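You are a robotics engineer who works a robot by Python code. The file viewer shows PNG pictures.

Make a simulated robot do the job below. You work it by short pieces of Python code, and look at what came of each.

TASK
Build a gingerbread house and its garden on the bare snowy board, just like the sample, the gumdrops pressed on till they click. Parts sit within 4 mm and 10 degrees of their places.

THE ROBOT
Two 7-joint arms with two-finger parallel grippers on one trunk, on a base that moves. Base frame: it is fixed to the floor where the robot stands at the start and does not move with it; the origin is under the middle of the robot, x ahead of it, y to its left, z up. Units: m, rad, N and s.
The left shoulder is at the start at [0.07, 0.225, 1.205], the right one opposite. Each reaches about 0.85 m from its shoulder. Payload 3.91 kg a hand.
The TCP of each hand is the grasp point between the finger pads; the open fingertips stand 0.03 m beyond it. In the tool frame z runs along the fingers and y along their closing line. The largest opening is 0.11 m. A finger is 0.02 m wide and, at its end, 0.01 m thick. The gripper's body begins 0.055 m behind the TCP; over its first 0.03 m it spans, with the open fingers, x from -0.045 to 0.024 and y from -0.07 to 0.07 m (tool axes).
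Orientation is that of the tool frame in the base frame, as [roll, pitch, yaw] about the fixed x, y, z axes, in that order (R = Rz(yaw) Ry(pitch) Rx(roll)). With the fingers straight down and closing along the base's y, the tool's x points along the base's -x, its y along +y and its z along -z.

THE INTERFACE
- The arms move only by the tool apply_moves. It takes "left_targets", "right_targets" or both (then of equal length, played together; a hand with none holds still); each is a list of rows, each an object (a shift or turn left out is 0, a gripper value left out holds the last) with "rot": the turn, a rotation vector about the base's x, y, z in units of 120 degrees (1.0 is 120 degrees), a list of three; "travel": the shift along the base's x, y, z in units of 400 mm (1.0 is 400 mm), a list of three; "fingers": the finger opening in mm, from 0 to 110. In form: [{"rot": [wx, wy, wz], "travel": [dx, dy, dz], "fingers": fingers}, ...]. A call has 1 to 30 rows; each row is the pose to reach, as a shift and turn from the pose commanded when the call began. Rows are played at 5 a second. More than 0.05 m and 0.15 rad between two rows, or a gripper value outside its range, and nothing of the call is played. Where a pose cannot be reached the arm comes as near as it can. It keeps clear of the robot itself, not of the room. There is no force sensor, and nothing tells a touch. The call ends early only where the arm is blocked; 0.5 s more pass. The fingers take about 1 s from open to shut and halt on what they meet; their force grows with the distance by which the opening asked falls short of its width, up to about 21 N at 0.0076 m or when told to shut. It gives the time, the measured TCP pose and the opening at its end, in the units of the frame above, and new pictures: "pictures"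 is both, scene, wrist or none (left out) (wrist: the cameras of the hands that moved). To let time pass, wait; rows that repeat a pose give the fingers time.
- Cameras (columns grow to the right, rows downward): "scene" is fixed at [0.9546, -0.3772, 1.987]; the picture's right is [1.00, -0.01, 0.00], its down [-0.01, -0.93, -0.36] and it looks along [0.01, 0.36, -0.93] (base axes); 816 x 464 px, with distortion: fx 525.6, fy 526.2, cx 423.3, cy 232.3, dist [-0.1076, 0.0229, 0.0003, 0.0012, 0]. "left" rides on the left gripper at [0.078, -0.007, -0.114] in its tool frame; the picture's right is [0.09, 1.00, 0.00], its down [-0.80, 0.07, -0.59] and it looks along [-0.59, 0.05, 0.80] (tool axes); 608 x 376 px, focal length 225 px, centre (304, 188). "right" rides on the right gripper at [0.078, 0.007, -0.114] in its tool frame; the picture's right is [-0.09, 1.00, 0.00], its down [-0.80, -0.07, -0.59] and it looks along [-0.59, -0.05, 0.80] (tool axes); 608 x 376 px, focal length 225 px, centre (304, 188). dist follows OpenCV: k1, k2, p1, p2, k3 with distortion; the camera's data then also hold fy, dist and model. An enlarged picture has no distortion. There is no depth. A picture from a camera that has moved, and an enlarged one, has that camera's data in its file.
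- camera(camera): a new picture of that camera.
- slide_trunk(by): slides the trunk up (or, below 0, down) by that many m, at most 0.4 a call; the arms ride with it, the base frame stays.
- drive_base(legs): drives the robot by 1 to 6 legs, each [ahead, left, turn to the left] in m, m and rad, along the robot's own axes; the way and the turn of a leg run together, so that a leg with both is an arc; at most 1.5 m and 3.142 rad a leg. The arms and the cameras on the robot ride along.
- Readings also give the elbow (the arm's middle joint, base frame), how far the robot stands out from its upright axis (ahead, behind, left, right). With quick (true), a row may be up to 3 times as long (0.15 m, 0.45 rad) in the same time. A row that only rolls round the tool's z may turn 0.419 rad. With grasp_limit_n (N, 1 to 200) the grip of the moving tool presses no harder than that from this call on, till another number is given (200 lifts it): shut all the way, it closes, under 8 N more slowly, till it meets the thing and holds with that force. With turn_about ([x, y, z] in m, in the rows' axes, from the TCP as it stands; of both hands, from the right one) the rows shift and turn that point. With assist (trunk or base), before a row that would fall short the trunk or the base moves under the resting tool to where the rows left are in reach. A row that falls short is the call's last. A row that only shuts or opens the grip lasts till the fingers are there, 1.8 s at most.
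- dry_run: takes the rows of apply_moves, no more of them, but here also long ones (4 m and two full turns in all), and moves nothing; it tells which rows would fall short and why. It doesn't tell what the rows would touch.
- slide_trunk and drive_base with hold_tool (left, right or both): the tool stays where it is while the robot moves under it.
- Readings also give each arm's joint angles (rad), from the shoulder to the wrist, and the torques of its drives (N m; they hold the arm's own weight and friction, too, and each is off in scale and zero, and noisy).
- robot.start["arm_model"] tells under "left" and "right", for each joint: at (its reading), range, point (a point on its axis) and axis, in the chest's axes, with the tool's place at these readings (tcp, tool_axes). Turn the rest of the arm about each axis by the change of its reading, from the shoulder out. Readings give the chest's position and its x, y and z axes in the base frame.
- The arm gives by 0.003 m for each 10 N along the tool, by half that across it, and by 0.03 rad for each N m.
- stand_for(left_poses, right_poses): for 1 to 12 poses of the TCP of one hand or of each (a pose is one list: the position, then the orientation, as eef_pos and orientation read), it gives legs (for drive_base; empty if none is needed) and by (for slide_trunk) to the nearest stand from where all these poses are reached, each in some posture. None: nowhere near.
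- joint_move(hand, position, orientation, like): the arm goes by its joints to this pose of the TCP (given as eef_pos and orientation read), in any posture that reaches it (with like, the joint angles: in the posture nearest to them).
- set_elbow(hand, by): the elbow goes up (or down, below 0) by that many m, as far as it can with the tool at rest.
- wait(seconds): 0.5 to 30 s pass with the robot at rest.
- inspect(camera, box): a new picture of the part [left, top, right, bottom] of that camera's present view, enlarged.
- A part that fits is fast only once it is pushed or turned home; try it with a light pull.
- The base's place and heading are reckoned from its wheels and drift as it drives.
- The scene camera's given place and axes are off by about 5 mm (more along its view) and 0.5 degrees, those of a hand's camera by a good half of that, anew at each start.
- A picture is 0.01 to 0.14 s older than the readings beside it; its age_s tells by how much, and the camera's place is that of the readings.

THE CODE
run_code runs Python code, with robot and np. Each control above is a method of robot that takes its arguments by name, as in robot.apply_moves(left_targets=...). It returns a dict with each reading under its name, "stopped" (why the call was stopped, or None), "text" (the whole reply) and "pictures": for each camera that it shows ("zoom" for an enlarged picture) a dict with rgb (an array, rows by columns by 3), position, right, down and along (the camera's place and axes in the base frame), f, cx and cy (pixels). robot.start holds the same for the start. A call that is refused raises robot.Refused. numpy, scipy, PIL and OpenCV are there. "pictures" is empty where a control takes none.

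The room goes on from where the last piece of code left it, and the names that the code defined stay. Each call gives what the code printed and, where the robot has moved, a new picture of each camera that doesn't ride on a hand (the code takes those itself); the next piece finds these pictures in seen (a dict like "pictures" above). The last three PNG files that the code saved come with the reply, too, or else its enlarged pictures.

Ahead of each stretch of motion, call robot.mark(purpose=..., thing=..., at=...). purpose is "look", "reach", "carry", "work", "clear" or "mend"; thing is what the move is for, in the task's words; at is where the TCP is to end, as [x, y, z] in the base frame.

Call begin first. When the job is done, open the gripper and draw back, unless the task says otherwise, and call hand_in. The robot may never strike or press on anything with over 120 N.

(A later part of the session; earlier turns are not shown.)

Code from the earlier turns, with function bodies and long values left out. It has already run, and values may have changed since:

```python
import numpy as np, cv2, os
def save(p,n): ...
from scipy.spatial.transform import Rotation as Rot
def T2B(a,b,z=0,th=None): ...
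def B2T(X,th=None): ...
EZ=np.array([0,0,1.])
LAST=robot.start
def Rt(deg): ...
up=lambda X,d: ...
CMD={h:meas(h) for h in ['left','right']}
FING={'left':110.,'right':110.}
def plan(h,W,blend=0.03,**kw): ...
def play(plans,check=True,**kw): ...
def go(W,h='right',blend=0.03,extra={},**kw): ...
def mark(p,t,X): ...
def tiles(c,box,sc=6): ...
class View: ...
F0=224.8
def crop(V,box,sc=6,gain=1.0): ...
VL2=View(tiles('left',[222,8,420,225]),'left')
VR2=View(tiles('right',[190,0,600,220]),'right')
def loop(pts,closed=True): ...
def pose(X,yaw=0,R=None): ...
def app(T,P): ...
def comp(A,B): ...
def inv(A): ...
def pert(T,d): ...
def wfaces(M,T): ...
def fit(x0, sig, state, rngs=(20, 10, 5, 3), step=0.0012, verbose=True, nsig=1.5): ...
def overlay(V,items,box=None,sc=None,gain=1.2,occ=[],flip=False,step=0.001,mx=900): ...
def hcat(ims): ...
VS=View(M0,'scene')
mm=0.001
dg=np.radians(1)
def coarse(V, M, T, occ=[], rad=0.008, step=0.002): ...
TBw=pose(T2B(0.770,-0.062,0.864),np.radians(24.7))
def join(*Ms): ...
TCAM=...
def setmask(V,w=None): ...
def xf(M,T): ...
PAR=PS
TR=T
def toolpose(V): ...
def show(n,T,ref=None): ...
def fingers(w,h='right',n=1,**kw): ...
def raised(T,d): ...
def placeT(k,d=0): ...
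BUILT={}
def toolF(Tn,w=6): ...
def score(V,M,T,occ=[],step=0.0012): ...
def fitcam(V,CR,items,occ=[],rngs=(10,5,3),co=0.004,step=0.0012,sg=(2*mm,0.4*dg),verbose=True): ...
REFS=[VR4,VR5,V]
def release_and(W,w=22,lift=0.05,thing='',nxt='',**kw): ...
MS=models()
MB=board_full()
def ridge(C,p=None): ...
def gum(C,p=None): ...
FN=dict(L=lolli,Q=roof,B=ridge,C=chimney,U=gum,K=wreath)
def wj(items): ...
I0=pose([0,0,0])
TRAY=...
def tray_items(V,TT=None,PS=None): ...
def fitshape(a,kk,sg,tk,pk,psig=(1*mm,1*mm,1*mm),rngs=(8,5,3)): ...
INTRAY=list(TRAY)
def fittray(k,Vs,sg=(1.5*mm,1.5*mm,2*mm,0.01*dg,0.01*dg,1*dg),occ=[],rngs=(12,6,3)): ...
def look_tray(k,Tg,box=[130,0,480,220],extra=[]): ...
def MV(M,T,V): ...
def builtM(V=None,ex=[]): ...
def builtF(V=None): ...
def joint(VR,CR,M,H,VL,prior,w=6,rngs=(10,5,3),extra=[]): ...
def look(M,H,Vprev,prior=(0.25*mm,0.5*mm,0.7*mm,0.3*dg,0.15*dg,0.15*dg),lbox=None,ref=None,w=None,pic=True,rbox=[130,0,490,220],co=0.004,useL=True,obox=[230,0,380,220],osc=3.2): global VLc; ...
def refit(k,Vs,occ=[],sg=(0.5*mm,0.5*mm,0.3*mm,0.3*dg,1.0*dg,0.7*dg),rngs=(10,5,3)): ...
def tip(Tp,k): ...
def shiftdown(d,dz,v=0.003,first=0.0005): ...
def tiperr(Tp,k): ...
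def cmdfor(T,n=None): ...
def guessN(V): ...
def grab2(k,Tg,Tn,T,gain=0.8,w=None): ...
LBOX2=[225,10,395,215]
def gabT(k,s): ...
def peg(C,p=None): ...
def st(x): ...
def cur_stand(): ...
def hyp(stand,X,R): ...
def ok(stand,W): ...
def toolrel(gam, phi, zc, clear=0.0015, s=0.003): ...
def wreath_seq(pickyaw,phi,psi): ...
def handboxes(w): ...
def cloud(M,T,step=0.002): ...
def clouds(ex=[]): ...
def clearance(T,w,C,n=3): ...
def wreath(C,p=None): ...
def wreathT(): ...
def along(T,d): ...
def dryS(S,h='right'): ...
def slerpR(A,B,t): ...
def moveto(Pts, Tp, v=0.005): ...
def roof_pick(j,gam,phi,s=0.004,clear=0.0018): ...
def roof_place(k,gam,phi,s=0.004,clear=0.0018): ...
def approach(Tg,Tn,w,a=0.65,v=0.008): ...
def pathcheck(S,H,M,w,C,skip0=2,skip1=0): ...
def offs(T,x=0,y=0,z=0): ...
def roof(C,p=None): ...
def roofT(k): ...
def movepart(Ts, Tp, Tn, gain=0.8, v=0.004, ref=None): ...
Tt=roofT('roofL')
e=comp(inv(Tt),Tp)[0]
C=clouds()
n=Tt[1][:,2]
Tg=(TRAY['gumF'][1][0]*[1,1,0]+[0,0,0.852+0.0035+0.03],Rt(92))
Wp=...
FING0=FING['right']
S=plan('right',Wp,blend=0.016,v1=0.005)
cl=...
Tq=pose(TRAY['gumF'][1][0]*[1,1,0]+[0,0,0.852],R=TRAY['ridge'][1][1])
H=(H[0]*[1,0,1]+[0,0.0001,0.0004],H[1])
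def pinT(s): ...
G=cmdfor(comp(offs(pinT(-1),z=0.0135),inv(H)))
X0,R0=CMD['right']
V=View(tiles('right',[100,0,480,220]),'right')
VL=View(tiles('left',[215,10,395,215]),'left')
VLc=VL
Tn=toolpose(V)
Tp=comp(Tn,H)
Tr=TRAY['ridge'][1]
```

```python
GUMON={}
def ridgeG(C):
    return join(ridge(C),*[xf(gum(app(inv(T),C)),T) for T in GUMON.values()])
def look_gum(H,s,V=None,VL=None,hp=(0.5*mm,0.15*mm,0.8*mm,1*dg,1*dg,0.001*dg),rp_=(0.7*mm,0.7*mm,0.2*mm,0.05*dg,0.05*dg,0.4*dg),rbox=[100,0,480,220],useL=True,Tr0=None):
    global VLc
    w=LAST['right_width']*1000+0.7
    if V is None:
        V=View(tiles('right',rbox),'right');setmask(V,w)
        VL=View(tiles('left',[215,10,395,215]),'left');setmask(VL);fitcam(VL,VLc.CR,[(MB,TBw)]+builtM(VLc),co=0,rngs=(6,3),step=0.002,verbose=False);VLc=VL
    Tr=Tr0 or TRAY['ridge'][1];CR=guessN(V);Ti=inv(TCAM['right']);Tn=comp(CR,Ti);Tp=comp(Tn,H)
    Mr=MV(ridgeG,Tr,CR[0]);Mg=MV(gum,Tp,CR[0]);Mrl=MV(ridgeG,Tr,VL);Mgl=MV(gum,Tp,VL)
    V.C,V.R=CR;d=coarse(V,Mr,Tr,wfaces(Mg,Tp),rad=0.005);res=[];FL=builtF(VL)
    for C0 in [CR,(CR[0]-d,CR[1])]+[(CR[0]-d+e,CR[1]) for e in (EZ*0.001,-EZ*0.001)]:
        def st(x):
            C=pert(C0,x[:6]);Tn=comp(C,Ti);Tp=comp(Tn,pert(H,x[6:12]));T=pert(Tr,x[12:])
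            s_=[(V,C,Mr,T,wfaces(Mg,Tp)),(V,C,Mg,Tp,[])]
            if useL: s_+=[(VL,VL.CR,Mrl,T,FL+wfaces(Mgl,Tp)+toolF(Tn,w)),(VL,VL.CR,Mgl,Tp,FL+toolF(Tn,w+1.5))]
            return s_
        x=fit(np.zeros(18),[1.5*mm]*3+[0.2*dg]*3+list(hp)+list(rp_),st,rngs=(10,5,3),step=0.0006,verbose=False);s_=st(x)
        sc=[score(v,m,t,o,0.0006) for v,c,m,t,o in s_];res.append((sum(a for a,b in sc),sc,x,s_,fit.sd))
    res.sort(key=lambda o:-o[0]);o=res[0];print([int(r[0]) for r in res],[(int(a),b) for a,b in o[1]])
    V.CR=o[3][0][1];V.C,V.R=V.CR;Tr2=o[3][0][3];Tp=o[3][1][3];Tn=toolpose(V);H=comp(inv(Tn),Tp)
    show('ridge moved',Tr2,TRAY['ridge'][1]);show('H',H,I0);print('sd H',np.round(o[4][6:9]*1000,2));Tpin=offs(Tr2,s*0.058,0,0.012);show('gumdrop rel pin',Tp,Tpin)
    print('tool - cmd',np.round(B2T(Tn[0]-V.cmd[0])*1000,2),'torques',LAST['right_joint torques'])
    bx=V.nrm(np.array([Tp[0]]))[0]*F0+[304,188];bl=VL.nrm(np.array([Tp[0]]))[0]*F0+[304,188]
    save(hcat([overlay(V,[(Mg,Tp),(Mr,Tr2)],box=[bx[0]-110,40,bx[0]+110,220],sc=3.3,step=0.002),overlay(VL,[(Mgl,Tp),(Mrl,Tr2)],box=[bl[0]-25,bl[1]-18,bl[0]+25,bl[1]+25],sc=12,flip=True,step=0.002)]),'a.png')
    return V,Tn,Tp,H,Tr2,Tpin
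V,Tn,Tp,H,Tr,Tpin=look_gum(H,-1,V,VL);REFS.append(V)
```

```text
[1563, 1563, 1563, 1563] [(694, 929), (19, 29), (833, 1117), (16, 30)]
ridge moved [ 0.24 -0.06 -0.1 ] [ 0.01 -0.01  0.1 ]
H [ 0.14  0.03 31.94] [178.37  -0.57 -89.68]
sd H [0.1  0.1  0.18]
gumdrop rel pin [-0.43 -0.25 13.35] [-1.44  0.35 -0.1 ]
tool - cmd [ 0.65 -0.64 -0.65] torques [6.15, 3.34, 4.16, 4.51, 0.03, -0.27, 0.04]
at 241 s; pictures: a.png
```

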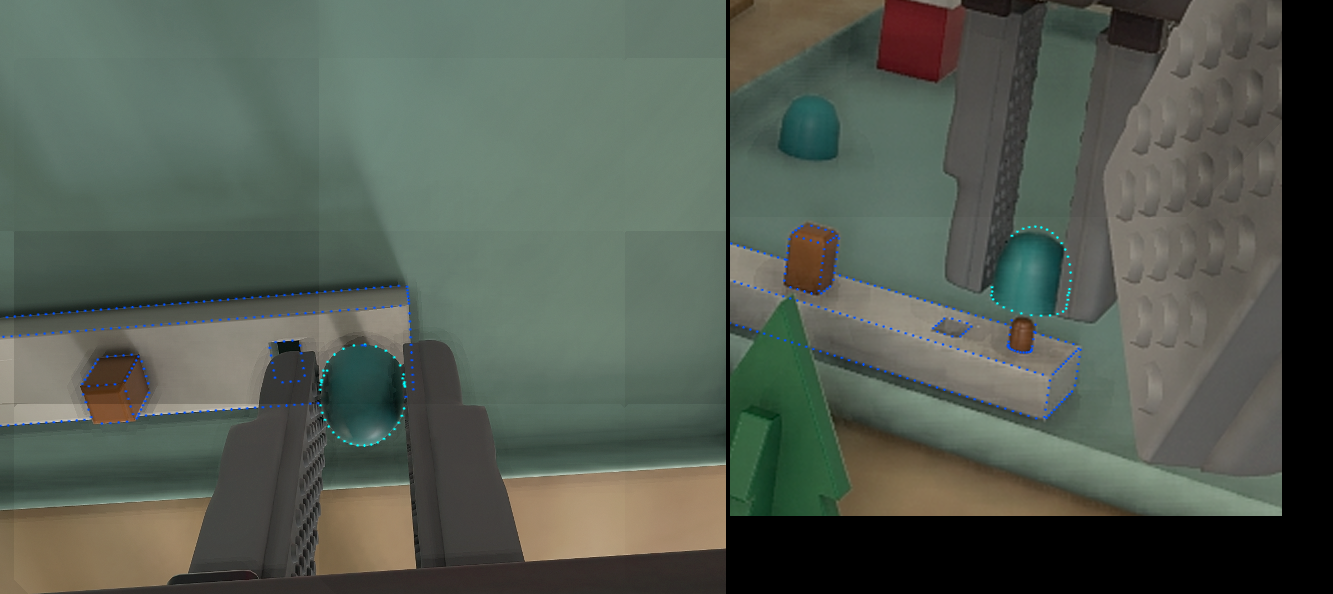

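```python
PAR['U']=dict(r0=9.2,r=9.2,h0=7.,h=18.3,p=2.2)
def gum(C,p=None):
    p=p or PAR['U'];a=np.linspace(0,np.pi/2,60);e=2/p['p']
    r=np.r_[p['r0'],p['r']*np.cos(a).clip(0)**e];z=np.r_[0,p['h0']+(p['h']-p['h0'])*np.sin(a)**e]
    c=C*1000;v=c-[0,0,8];v/=np.linalg.norm(v);e1=np.cross(v,[0,0,1.]);e1/=np.linalg.norm(e1);e2=np.cross(v,e1);P=[]
    for t in np.arange(36)*2*np.pi/36+0.04:
        n=np.cos(t)*e1+np.sin(t)*e2
        for _ in range(2):
            h=np.hypot(n[0],n[1]);i=np.argmax(r*h+z*n[2]);q=np.r_[n[:2]/h*r[i],z[i]]
            d=(c-q)/np.linalg.norm(c-q);n=n-d*(n@d)
        P.append(q)
    P=np.array(P);P+=np.arange(36)[:,None]*1e-6
    return dict(E=np.array(loop(P))/1000,F=[np.array([P[i],P[(i+1)%36],[0,0,8]])/1000 for i in range(36)])
FN['U']=gum
INTRAY.append('gumF');Vg=REFS[-2];TV=[VS,VR2,VL2,Vg,REFS[[i for i,v in enumerate(REFS) if abs(B2T(v.cmd[0])[0]-0.722)<0.004 and abs(B2T(v.cmd[0])[1]+0.461)<0.004][0]]]
_TR=TRAY;TRAY={k:_TR[k] for k in ['gumF','gumB','ridge','chimney']}
fitshape('U',['r0','r','h0','h','p'],[0.5,0.5,2,1.5,0.4],['gumF','gumB'],['gumF','gumB'],psig=(.2*mm,.2*mm,.2*mm))
_TR.update(TRAY);TRAY=_TR;INTRAY.remove('gumF')
H=(np.array([0.00036,0.0001,0.0326]),comp(inv(Tn),pose([0,0,0],R=TRAY['ridge'][1][1]))[1])
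V,Tn,Tp,H,Tr,Tpin=look_gum(H,-1,V,VL,hp=(0.6*mm,0.15*mm,1*mm,0.3*dg,0.3*dg,0.001*dg))
```

```text
scene 91/96 med 0.29 | right 94/98 med 0.29 | left 91/91 med 0.33 | right 73/97 med 0.69 | right 25/33 med 0.96 | scene 93/95 med 0.29 | right 47/47 med 0.16 | left 48/48 med 0.33
U {'r0': 9.39, 'r': 9.16, 'h0': 7.03, 'h': 18.4, 'p': 2.17}
gumF [ 858.4  -460.12  852.08] [ 0.    0.   24.61]
gumB [ 865.88 -497.35  851.9 ] [ 0.    0.   24.61]
  sample gumF [-23.18  -0.07 140.28] [0. 0. 0.]
  sample gumB [ 93.05  -0.11 140.2 ] [0. 0. 0.]
[1570, 1570, 1570, 1569] [(692, 927), (12, 22), (833, 1117), (32, 53)]
ridge moved [ 0.25 -0.07 -0.11] [ 0.01 -0.01  0.1 ]
H [ 0.05 -0.   31.91] [179.65  -0.26 -89.67]
sd H [0.09 0.1  0.17]
gumdrop rel pin [-0.38 -0.14 13.32] [-0.16  0.02 -0.11]
tool - cmd [ 0.66 -0.63 -0.71] torques [6.15, 3.34, 4.16, 4.51, 0.03, -0.27, 0.04]
at 241 s; pictures: a.png
```

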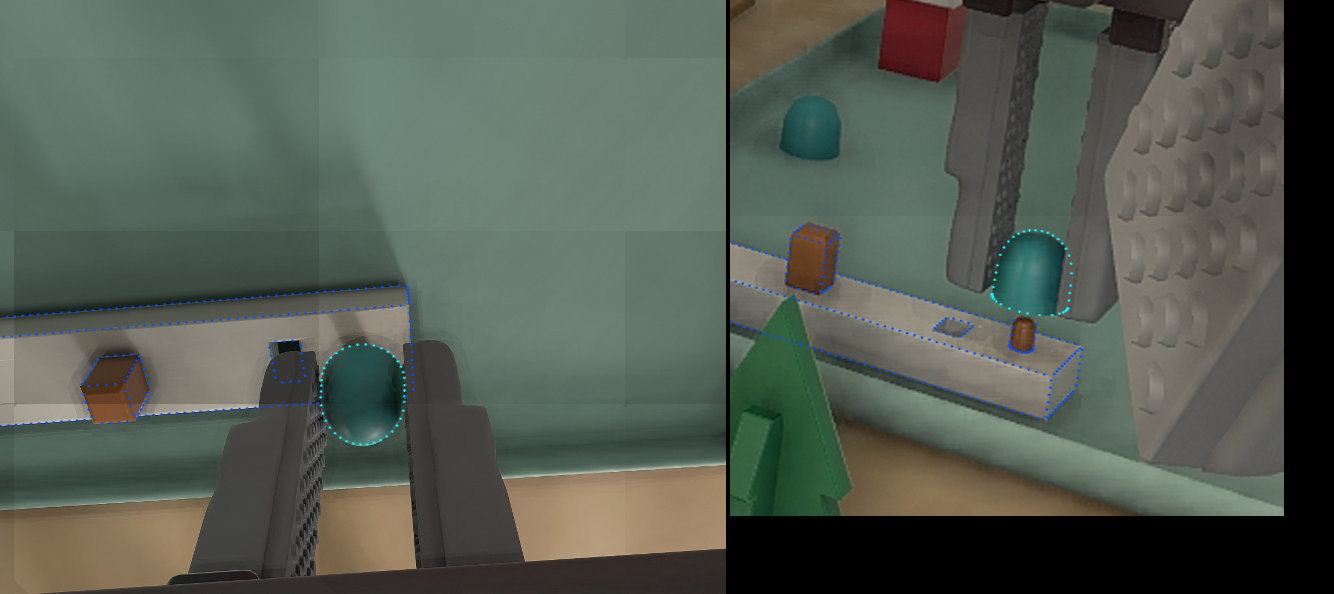

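```python
import inspect
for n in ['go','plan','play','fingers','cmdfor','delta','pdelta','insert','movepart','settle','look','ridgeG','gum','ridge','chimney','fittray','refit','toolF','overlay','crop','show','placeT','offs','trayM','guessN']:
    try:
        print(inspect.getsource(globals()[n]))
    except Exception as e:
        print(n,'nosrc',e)
print(PAR.get('gum'),PAR.get('ridge'),PAR.get('chimney'))
V,Tn,Tp,H,Tr,Tpin=look_gum(H,-1)
```

```text
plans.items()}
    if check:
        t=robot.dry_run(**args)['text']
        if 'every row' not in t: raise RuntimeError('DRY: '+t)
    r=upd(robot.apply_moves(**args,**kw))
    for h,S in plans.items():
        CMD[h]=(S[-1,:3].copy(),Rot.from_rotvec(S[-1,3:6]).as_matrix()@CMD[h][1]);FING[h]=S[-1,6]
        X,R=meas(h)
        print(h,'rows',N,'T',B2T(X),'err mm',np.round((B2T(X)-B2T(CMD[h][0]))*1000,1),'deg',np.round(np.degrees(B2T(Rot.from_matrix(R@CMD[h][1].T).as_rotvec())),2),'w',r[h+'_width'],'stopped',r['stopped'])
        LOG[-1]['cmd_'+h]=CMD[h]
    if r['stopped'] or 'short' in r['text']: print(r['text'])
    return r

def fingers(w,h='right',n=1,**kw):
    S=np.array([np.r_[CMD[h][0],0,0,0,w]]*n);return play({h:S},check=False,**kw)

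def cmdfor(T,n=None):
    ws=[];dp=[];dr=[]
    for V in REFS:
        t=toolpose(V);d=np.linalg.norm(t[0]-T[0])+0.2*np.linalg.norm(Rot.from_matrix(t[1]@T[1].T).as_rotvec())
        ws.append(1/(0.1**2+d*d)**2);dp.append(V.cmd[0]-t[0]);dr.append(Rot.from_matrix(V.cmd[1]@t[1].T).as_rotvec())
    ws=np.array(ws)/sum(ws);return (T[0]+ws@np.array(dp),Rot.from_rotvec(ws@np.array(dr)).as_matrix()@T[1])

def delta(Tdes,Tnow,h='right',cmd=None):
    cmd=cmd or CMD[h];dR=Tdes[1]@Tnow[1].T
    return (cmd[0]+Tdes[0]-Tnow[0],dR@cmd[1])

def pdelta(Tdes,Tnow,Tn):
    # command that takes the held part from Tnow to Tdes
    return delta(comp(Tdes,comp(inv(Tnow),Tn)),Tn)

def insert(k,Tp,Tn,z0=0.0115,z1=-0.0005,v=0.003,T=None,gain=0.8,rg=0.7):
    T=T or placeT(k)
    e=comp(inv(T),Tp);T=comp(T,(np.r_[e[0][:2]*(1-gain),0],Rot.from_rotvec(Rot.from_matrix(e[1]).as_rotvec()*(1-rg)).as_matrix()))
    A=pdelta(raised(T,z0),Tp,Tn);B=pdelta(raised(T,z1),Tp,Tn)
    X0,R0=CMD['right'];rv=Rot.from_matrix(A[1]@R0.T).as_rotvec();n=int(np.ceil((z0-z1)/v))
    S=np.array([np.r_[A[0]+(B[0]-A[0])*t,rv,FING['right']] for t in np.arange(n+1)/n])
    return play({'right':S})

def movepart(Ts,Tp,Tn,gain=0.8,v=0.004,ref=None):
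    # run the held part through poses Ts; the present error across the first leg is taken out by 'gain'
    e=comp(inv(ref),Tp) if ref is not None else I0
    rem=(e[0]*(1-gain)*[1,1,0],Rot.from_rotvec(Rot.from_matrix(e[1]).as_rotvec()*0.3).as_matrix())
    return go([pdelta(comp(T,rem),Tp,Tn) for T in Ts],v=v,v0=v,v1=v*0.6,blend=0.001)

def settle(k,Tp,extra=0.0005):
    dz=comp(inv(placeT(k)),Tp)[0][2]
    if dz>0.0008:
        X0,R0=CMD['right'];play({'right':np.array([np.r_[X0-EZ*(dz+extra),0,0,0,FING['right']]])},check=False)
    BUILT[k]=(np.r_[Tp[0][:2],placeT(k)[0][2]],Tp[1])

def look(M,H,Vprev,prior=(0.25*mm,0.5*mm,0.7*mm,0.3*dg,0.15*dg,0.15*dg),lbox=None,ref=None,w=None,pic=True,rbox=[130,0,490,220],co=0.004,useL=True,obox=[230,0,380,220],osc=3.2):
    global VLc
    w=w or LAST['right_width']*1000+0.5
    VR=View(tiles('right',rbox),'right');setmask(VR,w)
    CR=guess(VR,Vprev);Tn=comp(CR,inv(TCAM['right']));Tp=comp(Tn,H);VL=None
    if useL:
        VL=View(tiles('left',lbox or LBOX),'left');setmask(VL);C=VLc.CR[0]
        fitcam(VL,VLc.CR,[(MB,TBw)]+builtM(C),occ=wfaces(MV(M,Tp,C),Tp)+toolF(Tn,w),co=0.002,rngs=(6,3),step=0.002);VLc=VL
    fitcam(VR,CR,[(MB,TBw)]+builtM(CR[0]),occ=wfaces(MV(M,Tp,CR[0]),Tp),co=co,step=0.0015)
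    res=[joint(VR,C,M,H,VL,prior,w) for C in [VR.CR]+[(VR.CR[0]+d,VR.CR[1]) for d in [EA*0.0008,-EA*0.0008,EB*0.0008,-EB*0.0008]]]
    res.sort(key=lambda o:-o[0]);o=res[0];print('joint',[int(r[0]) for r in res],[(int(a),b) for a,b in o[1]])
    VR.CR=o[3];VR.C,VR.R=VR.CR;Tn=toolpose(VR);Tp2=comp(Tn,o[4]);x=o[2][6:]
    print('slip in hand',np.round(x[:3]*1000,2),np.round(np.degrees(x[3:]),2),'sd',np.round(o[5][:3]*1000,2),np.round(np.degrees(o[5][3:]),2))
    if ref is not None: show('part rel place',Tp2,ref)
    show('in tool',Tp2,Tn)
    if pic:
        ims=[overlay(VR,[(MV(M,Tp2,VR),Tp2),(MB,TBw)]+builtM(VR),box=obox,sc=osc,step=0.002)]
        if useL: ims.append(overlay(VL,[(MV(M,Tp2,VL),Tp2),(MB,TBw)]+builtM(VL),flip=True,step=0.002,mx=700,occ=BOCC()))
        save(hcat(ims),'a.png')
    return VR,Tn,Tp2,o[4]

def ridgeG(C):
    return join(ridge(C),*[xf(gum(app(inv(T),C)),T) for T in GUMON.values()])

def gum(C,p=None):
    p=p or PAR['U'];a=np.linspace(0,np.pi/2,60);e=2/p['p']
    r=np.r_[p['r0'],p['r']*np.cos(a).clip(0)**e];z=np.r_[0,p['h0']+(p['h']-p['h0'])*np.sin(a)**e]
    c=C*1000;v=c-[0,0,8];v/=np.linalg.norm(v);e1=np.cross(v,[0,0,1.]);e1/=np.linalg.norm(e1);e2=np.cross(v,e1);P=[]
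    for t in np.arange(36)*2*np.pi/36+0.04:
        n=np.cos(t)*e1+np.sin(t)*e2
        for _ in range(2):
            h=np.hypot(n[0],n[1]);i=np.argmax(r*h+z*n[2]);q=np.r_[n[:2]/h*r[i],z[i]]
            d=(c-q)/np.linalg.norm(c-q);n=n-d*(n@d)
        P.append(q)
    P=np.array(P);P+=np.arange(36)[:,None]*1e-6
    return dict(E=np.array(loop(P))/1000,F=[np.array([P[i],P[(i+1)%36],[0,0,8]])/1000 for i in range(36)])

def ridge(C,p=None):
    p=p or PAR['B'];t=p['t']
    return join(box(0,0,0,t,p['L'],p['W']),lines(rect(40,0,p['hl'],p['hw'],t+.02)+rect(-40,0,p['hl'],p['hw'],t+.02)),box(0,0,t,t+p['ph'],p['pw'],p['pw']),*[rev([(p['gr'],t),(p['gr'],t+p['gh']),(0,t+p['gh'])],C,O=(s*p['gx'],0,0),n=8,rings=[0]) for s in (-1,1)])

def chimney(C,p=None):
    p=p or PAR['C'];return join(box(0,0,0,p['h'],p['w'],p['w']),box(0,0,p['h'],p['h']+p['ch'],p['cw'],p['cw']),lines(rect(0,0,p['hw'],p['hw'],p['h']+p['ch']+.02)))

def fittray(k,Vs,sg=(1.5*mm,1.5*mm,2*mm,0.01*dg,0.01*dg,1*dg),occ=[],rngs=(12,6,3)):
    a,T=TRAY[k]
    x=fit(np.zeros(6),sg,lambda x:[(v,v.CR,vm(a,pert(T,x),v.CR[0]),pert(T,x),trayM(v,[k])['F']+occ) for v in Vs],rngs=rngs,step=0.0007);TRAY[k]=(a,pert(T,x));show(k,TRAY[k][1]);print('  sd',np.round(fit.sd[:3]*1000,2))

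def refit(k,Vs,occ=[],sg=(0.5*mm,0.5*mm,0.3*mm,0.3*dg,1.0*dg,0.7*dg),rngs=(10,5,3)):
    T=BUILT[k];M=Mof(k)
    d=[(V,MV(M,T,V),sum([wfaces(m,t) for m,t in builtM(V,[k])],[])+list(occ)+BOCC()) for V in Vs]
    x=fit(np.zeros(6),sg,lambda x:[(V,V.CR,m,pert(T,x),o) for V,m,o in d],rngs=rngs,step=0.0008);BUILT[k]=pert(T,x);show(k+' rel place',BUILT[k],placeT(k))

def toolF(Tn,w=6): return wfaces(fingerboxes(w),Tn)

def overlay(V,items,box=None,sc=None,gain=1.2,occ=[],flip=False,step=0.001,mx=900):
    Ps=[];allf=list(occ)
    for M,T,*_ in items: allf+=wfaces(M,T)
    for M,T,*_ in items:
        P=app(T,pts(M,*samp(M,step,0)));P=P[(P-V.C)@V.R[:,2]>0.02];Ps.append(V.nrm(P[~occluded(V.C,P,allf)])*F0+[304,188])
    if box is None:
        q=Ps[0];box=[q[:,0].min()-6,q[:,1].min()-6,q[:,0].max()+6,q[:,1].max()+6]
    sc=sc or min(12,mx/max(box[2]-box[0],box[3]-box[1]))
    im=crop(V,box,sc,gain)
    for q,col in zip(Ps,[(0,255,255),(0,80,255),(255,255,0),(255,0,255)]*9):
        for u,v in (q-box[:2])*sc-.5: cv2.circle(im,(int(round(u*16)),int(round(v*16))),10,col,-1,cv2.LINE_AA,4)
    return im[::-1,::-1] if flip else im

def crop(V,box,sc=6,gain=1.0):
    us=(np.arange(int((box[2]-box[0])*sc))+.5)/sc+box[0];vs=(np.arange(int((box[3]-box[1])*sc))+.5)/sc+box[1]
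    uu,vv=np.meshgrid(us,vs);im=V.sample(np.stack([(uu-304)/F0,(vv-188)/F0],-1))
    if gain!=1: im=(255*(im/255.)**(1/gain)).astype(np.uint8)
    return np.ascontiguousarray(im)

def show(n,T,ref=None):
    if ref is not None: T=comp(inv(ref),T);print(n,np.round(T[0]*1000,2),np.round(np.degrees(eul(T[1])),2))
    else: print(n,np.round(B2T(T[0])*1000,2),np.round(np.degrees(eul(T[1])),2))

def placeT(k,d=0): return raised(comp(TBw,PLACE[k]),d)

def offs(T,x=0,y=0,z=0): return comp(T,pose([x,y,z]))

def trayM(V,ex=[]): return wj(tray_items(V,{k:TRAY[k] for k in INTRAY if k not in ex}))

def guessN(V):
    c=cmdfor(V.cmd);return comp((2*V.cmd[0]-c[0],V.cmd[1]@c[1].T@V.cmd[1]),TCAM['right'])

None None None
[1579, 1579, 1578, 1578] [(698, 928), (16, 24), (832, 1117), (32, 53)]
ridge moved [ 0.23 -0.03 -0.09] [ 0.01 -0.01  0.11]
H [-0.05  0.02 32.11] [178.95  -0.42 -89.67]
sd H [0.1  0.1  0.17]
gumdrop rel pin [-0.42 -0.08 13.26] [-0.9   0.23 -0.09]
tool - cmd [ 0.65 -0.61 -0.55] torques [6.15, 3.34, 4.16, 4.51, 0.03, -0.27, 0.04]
at 241 s; pictures: a.png
```

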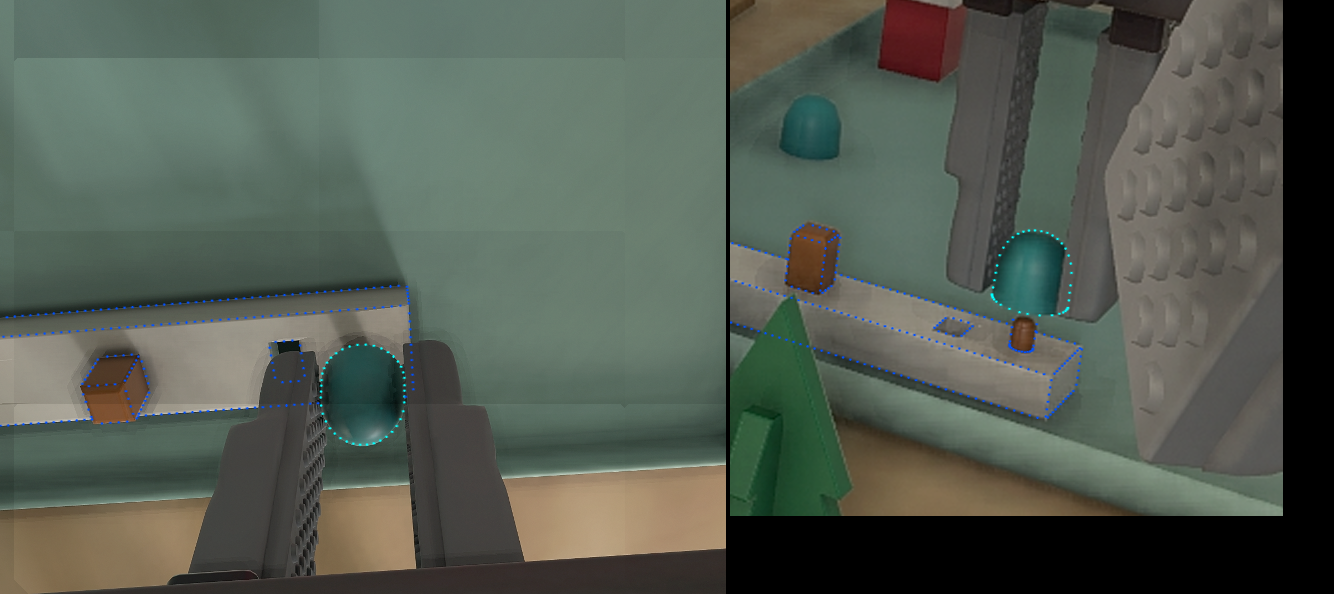

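```python
TRAY['ridge']=('B',Tr)
d=(Tpin[0]-Tp[0])*[1,1,0]*0.8
mark('work','gumdrop',CMD['right'][0]+d-EZ*0.0143)
r=shiftdown(d,0.0143,v=0.003)
V,Tn,Tp,H,Tr,Tpin=look_gum(H,-1)
```

```text
right rows 6 T [ 0.7483 -0.3729  0.8987] err mm [-1.4 -2.4  3. ] deg [-0.06  0.11 -0.28] w 0.0178 stopped None
[1479, 1478, 1478, 1477] [(714, 919), (12, 24), (718, 925), (34, 52)]
ridge moved [ 0.35 -0.01 -0.02] [ 0.   -0.   -0.17]
H [-0.05  0.01 32.12] [178.6   -0.74 -89.67]
sd H [0.11 0.11 0.16]
gumdrop rel pin [0.22 0.08 0.83] [-1.24  0.58  0.17]
tool - cmd [ 1.3  -0.34  1.31] torques [7.08, 4.22, 4.47, 4.28, -0.23, -0.21, 0.12]
at 242 s; pictures: scene, a.png
```

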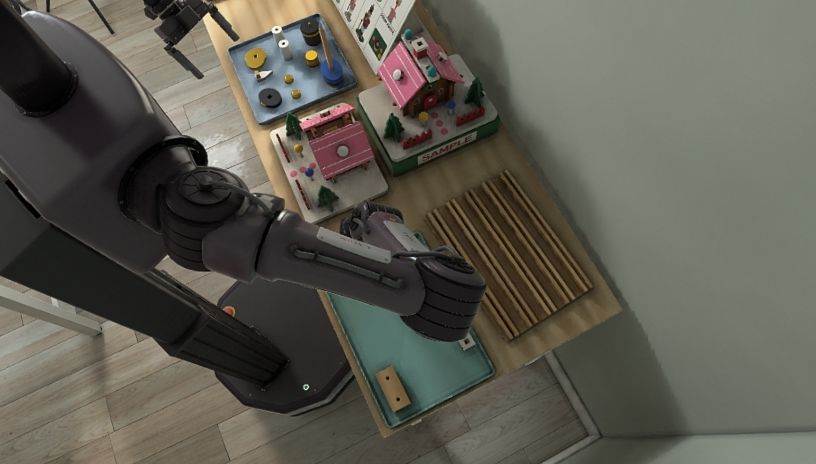

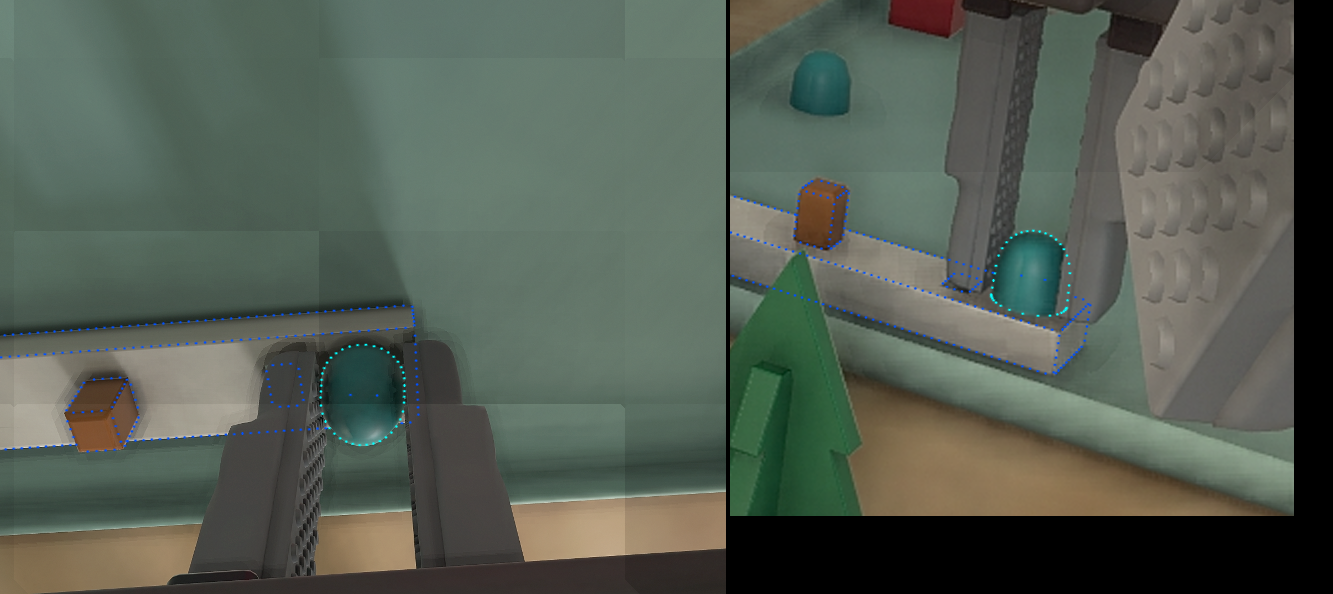

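```python
Xseat=CMD['right'][0].copy()
mark('work','gumdrop',CMD['right'][0]-EZ*0.004)
r=shiftdown(np.zeros(3),0.004,v=0.002,first=0.002)
V,Tn,Tp,H,Tr,Tpin=look_gum(H,-1)
```

```text
right rows 2 T [ 0.7478 -0.3717  0.8972] err mm [-1.8 -1.2  5.5] deg [-0.17 -0.06 -0.46] w 0.0178 stopped None
[1467, 1449, 1448, 899] [(710, 923), (8, 25), (721, 927), (26, 51)]
ridge moved [0.13 0.12 0.04] [ 0.   -0.07 -0.36]
H [-0.1   0.06 32.27] [177.91  -0.9  -89.66]
sd H [0.12 0.12 0.18]
gumdrop rel pin [ 0.06 -0.07 -0.29] [-2.01  0.74  0.19]
tool - cmd [ 0.92 -0.19  4.32] torques [4.28, 1.99, 3.4, 3.14, 0.14, 0.2, 0.11]
at 243 s; pictures: scene, a.png
```

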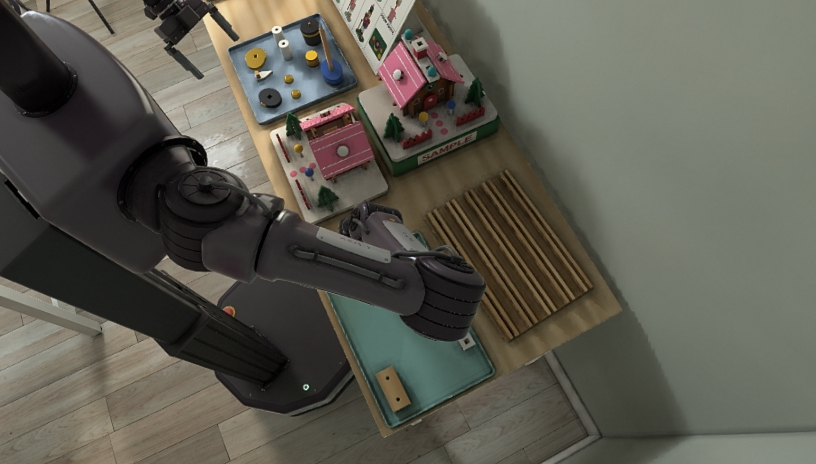

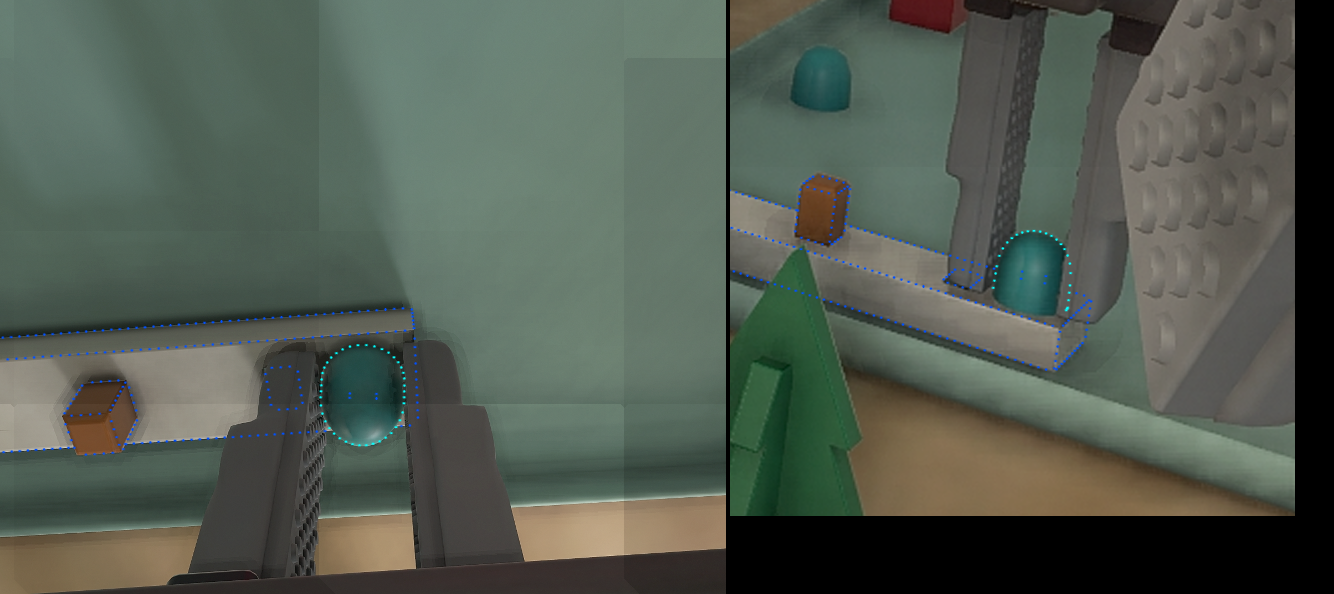

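```python
mark('work','gumdrop',CMD['right'][0]-EZ*0.003)
r=shiftdown(np.zeros(3),0.003,v=0.002,first=0.0015)
V,Tn,Tp,H,Tr,Tpin=look_gum(H,-1)
show('tool rel pin',Tn,Tpin)
save(hcat([crop(V,[230,110,380,215],5,1.4)]),'b.png')
```

```text
right rows 2 T [ 0.7484 -0.3726  0.8974] err mm [-1.2 -2.1  8.7] deg [ 0.06  0.   -0.4 ] w 0.0178 stopped None
[1429, 1416, 1415, 842] [(692, 904), (7, 24), (707, 922), (21, 50)]
ridge moved [0.1  0.18 0.05] [-0.  -0.1 -0.4]
H [-0.15  0.09 31.45] [177.26  -1.   -89.66]
sd H [0.14 0.12 0.18]
gumdrop rel pin [ 0.01  0.06 -0.64] [-2.55  0.98  0.15]
tool - cmd [ 0.92 -0.06  6.14] torques [3.86, 2.52, 2.28, 2.57, 0.0, 0.04, -0.03]
tool rel pin [ 0.09 -0.19 30.8 ] [-179.98    0.19  -89.51]
at 243 s; pictures: scene, a.png, b.png
```

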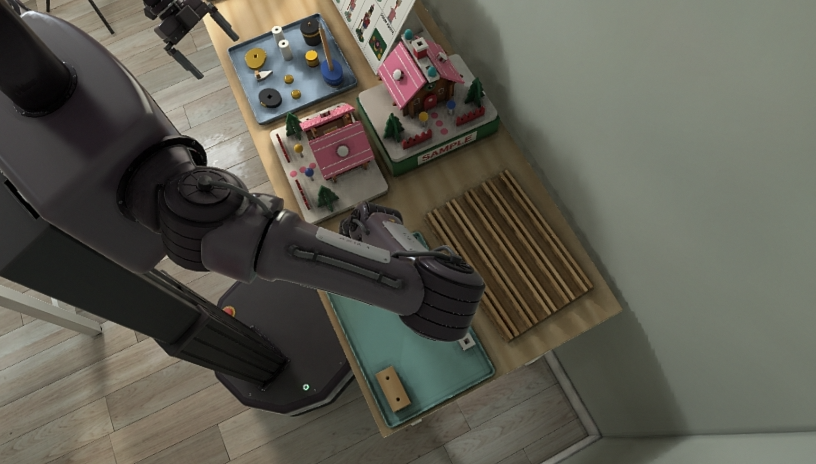

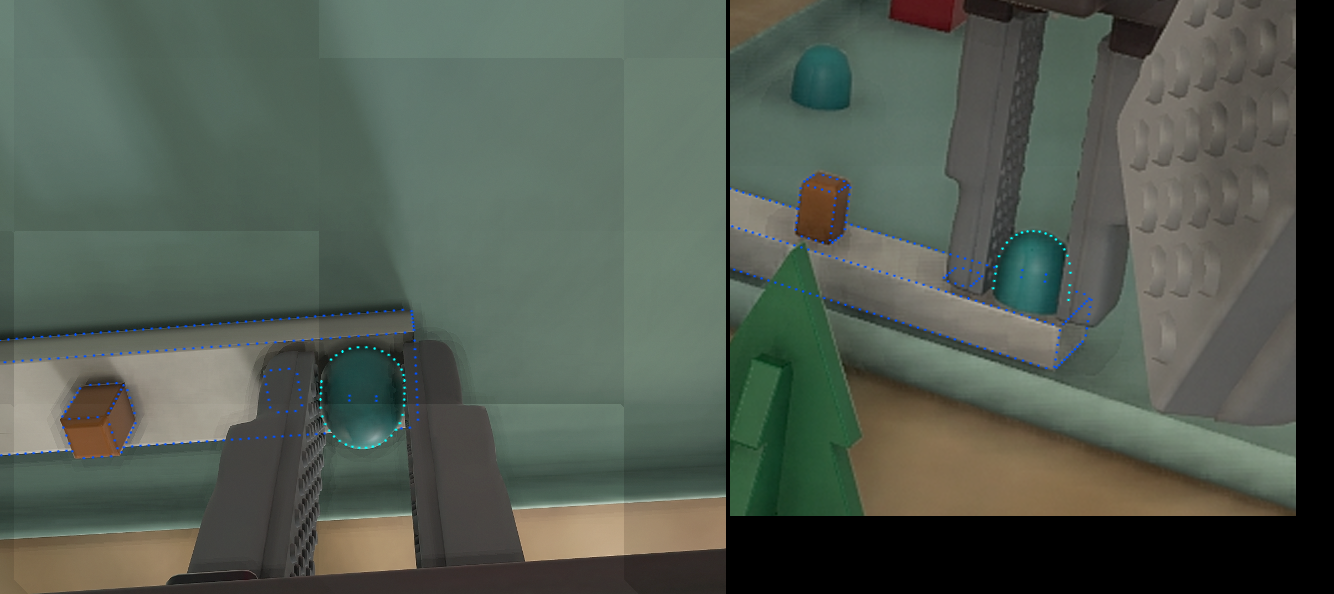

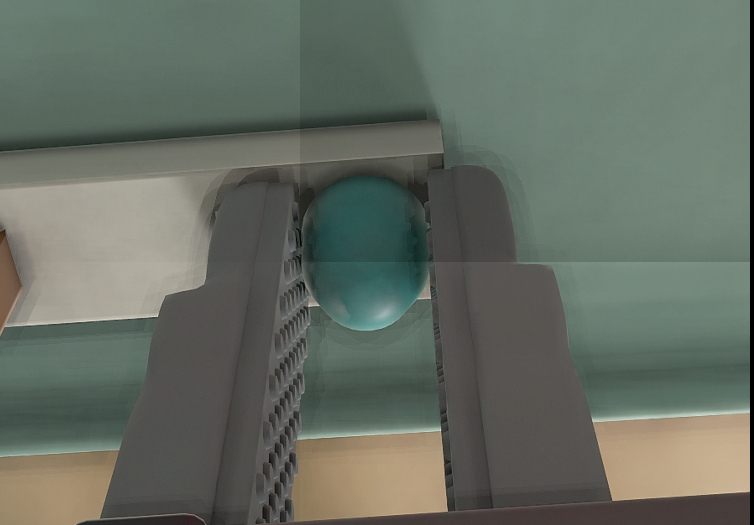

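```python
X0,R0=CMD['right'];Tr_rest=Tr
mark('work','gumdrop',X0+EZ*0.0105)
r=play({'right':np.array([np.r_[X0+EZ*z,0,0,0,0] for z in (0.004,0.008,0.0105)])})
V,Tn,Tp,H,Tr,Tpin=look_gum(H,-1,rp_=(0.7*mm,0.7*mm,3*mm,0.5*dg,2*dg,0.6*dg),Tr0=raised(Tr_rest,0.003))
show('tool rel pin',Tn,Tpin)
```

```text
right rows 3 T [ 0.7476 -0.3723  0.9015] err mm [-2.1 -1.8  2.3] deg [-0.06  0.11 -0.4 ] w 0.0173 stopped None
[1509, 1508, 1508, 1507] [(698, 898), (5, 24), (790, 952), (15, 50)]
ridge moved [ 0.1  -0.21  5.57] [-0.01 -0.04 -0.11]
H [-0.17  0.07 31.08] [176.83  -1.19 -89.65]
sd H [0.17 0.12 0.18]
gumdrop rel pin [ 0.04  0.15 -0.59] [-2.92  1.04 -0.02]
tool - cmd [ 0.92 -0.71  0.9 ] torques [6.84, 3.63, 4.09, 3.99, -0.24, -0.26, 0.14]
tool rel pin [ 0.03 -0.16 30.49] [-179.85    0.25  -89.67]
at 244 s; pictures: scene, a.png
```

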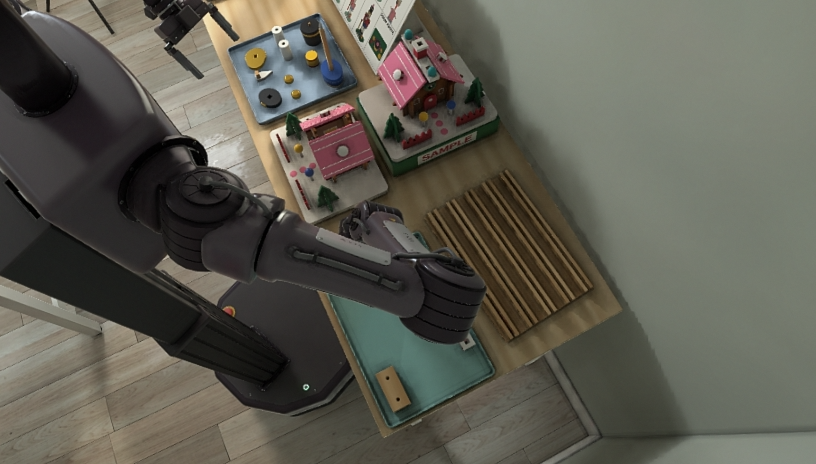

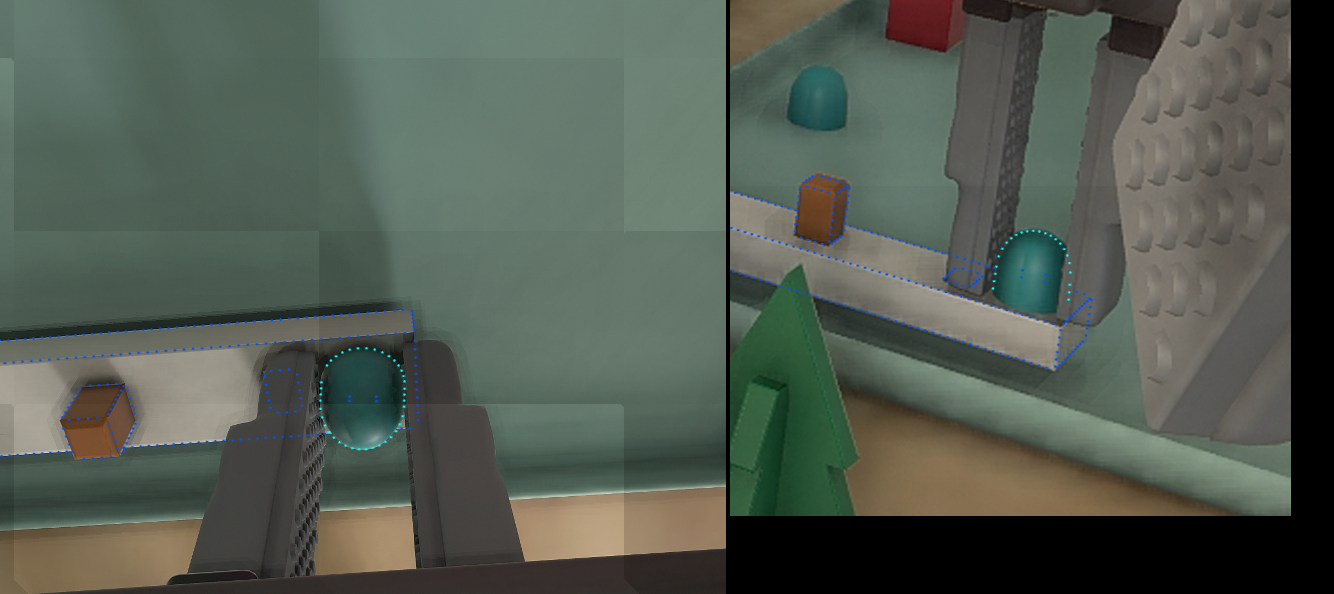

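```python
GUMON['gumF']=pose([-0.058,0,0.012-0.0004])
Trest=(np.r_[Tr[0][:2],Tr_rest[0][2]],Tr[1]);TRAY['ridge']=('B',Trest)
show('gumB',TRAY['gumB'][1])
Tg=(TRAY['gumB'][1][0]+EZ*0.0335,Rt(182))
Gh=cmdfor(raised(Tg,0.028))
X0,R0=CMD['right']
L=X0+EZ*0.033
W=[(Gh[0]+EZ*0.006+(L-Gh[0])*[0.25,0.25,0],slerpR(R0,Gh[1],0.85),31),(Gh[0],Gh[1],31)]
S=plan('right',[(L,R0,28)]+W,blend=0.02);print(len(S));print(dryS(S))
print(np.round([B2T(s[:3]) for s in S],3))
```

```text
gumB [ 865.88 -497.35  851.9 ] [ 0.    0.   24.61]
15
ok
[[ 0.75  -0.371  0.92 ]
 [ 0.756 -0.377  0.931]
 [ 0.764 -0.386  0.93 ]
 [ 0.772 -0.396  0.929]
 [ 0.781 -0.405  0.928]
 [ 0.789 -0.414  0.926]
 [ 0.798 -0.424  0.925]
 [ 0.807 -0.433  0.924]
 [ 0.815 -0.443  0.923]
 [ 0.824 -0.452  0.922]
 [ 0.832 -0.461  0.92 ]
 [ 0.842 -0.473  0.918]
 [ 0.853 -0.484  0.916]
 [ 0.86  -0.492  0.915]
 [ 0.865 -0.497  0.914]]
at 244 s; pictures: scene
```

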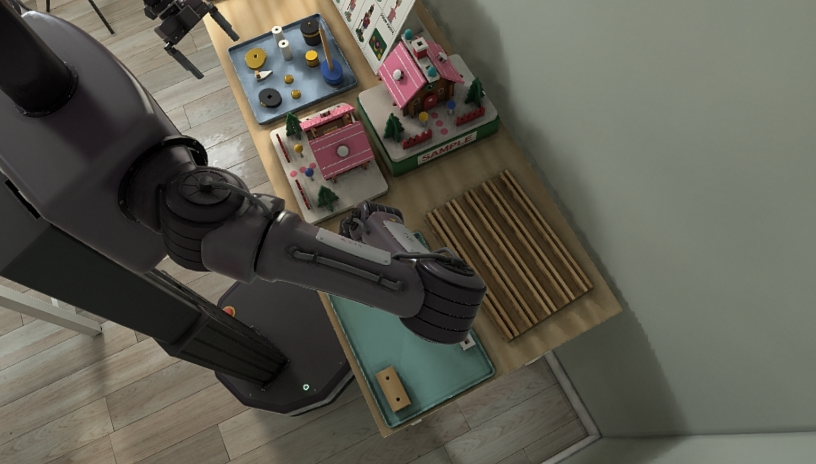

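```python
X0,R0=CMD['right']
mark('work','gumdrop',X0-EZ*0.0058)
r=play({'right':np.array([np.r_[X0-EZ*z,0,0,0,0] for z in (0.003,0.0058)])})
r=release_and(W,w=27,lift=0.039,thing='gumdrop',nxt='gumdrop',blend=0.02)
def trayM(V,ex=[]):
    it=tray_items(V,{k:TRAY[k] for k in INTRAY if k not in ex and k!='ridge'})
    if 'ridge' in INTRAY and 'ridge' not in ex: it.append((MV(ridgeG,TRAY['ridge'][1],V),TRAY['ridge'][1]))
    return wj(it)
V,Tn=look_tray('gumB',Tg,box=[60,0,560,220],extra=[(MS['rack'],TR)])
```

```text
right rows 2 T [ 0.7485 -0.3714  0.8965] err mm [-1.1 -0.9  3.1] deg [-0.01  0.17 -0.23] w 0.0173 stopped None
right rows 1 T [ 0.7494 -0.373   0.8961] err mm [-0.2 -2.5  2.7] deg [-0.12  0.28 -0.46] w 0.0269 stopped None
right rows 15 T [ 0.8638 -0.4993  0.9146] err mm [-0.9 -2.   0.9] deg [-0.04  0.02 -0.05] w 0.046 stopped None
right cam fit [546, 544, 529, 411] of 1054 off guess [-1.94 -1.83  0.07] [ 0.06 -0.41 -0.05]
tool rel grasp [ -1.14   1.61 -27.5 ] [0.05 0.42 0.05]
at 251 s; pictures: scene, a.png
```

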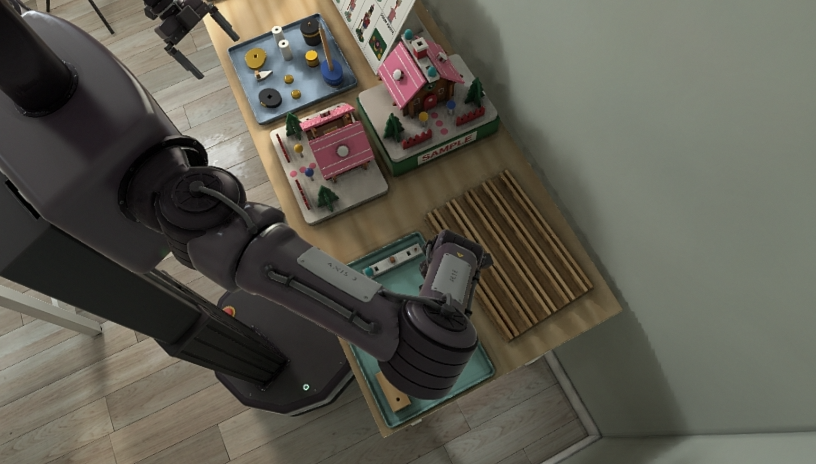

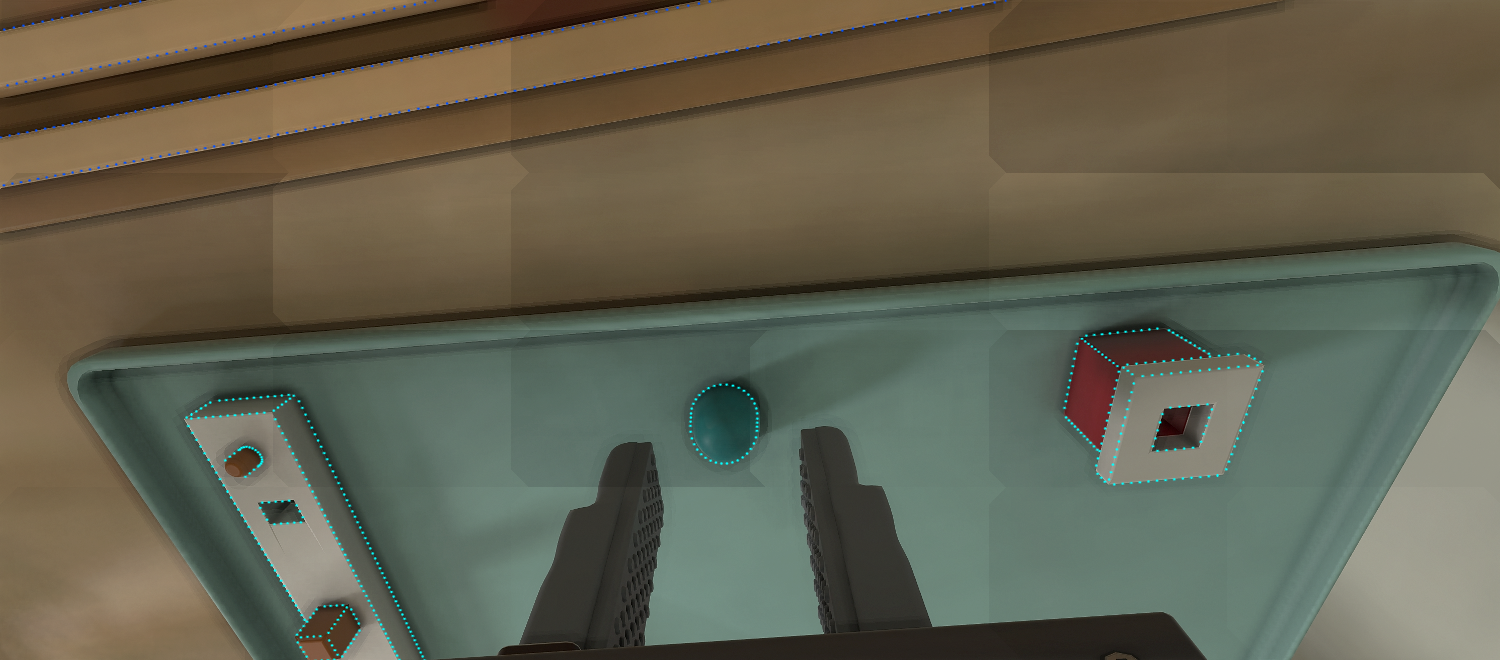

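```python
fittray('gumB',[V],sg=(1*mm,1*mm,0.2*mm,0.01*dg,0.01*dg,0.01*dg))
Tg=(TRAY['gumB'][1][0]+EZ*0.034,Rt(182))
mark('reach','gumdrop',cmdfor(Tg)[0])
r=approach(Tg,Tn,31)
V,Tn=look_tray('gumB',Tg,box=[60,0,560,220],extra=[(MS['rack'],TR)])
show('gum in tool',TRAY['gumB'][1],Tn)
```

```text
right 51/55 med 0.38
gumB [ 866.11 -498.06  851.93] [ 0.    0.   24.61]
  sd [0.11 0.05 0.19]
right rows 4 T [ 0.8654 -0.4983  0.8887] err mm [-0.5 -1.8  2. ] deg [-0.    0.18 -0.04] w 0.0306 stopped None
right cam fit [448, 448, 429, 427] of 876 off guess [1.19 0.05 0.13] [0.14 0.25 0.01]
tool rel grasp [ 0.8  -0.46 -0.55] [ 0.14 -0.32 -0.02]
gum in tool [-0.61  0.55 34.56] [179.87   0.32   2.01]
at 252 s; pictures: scene, a.png
```

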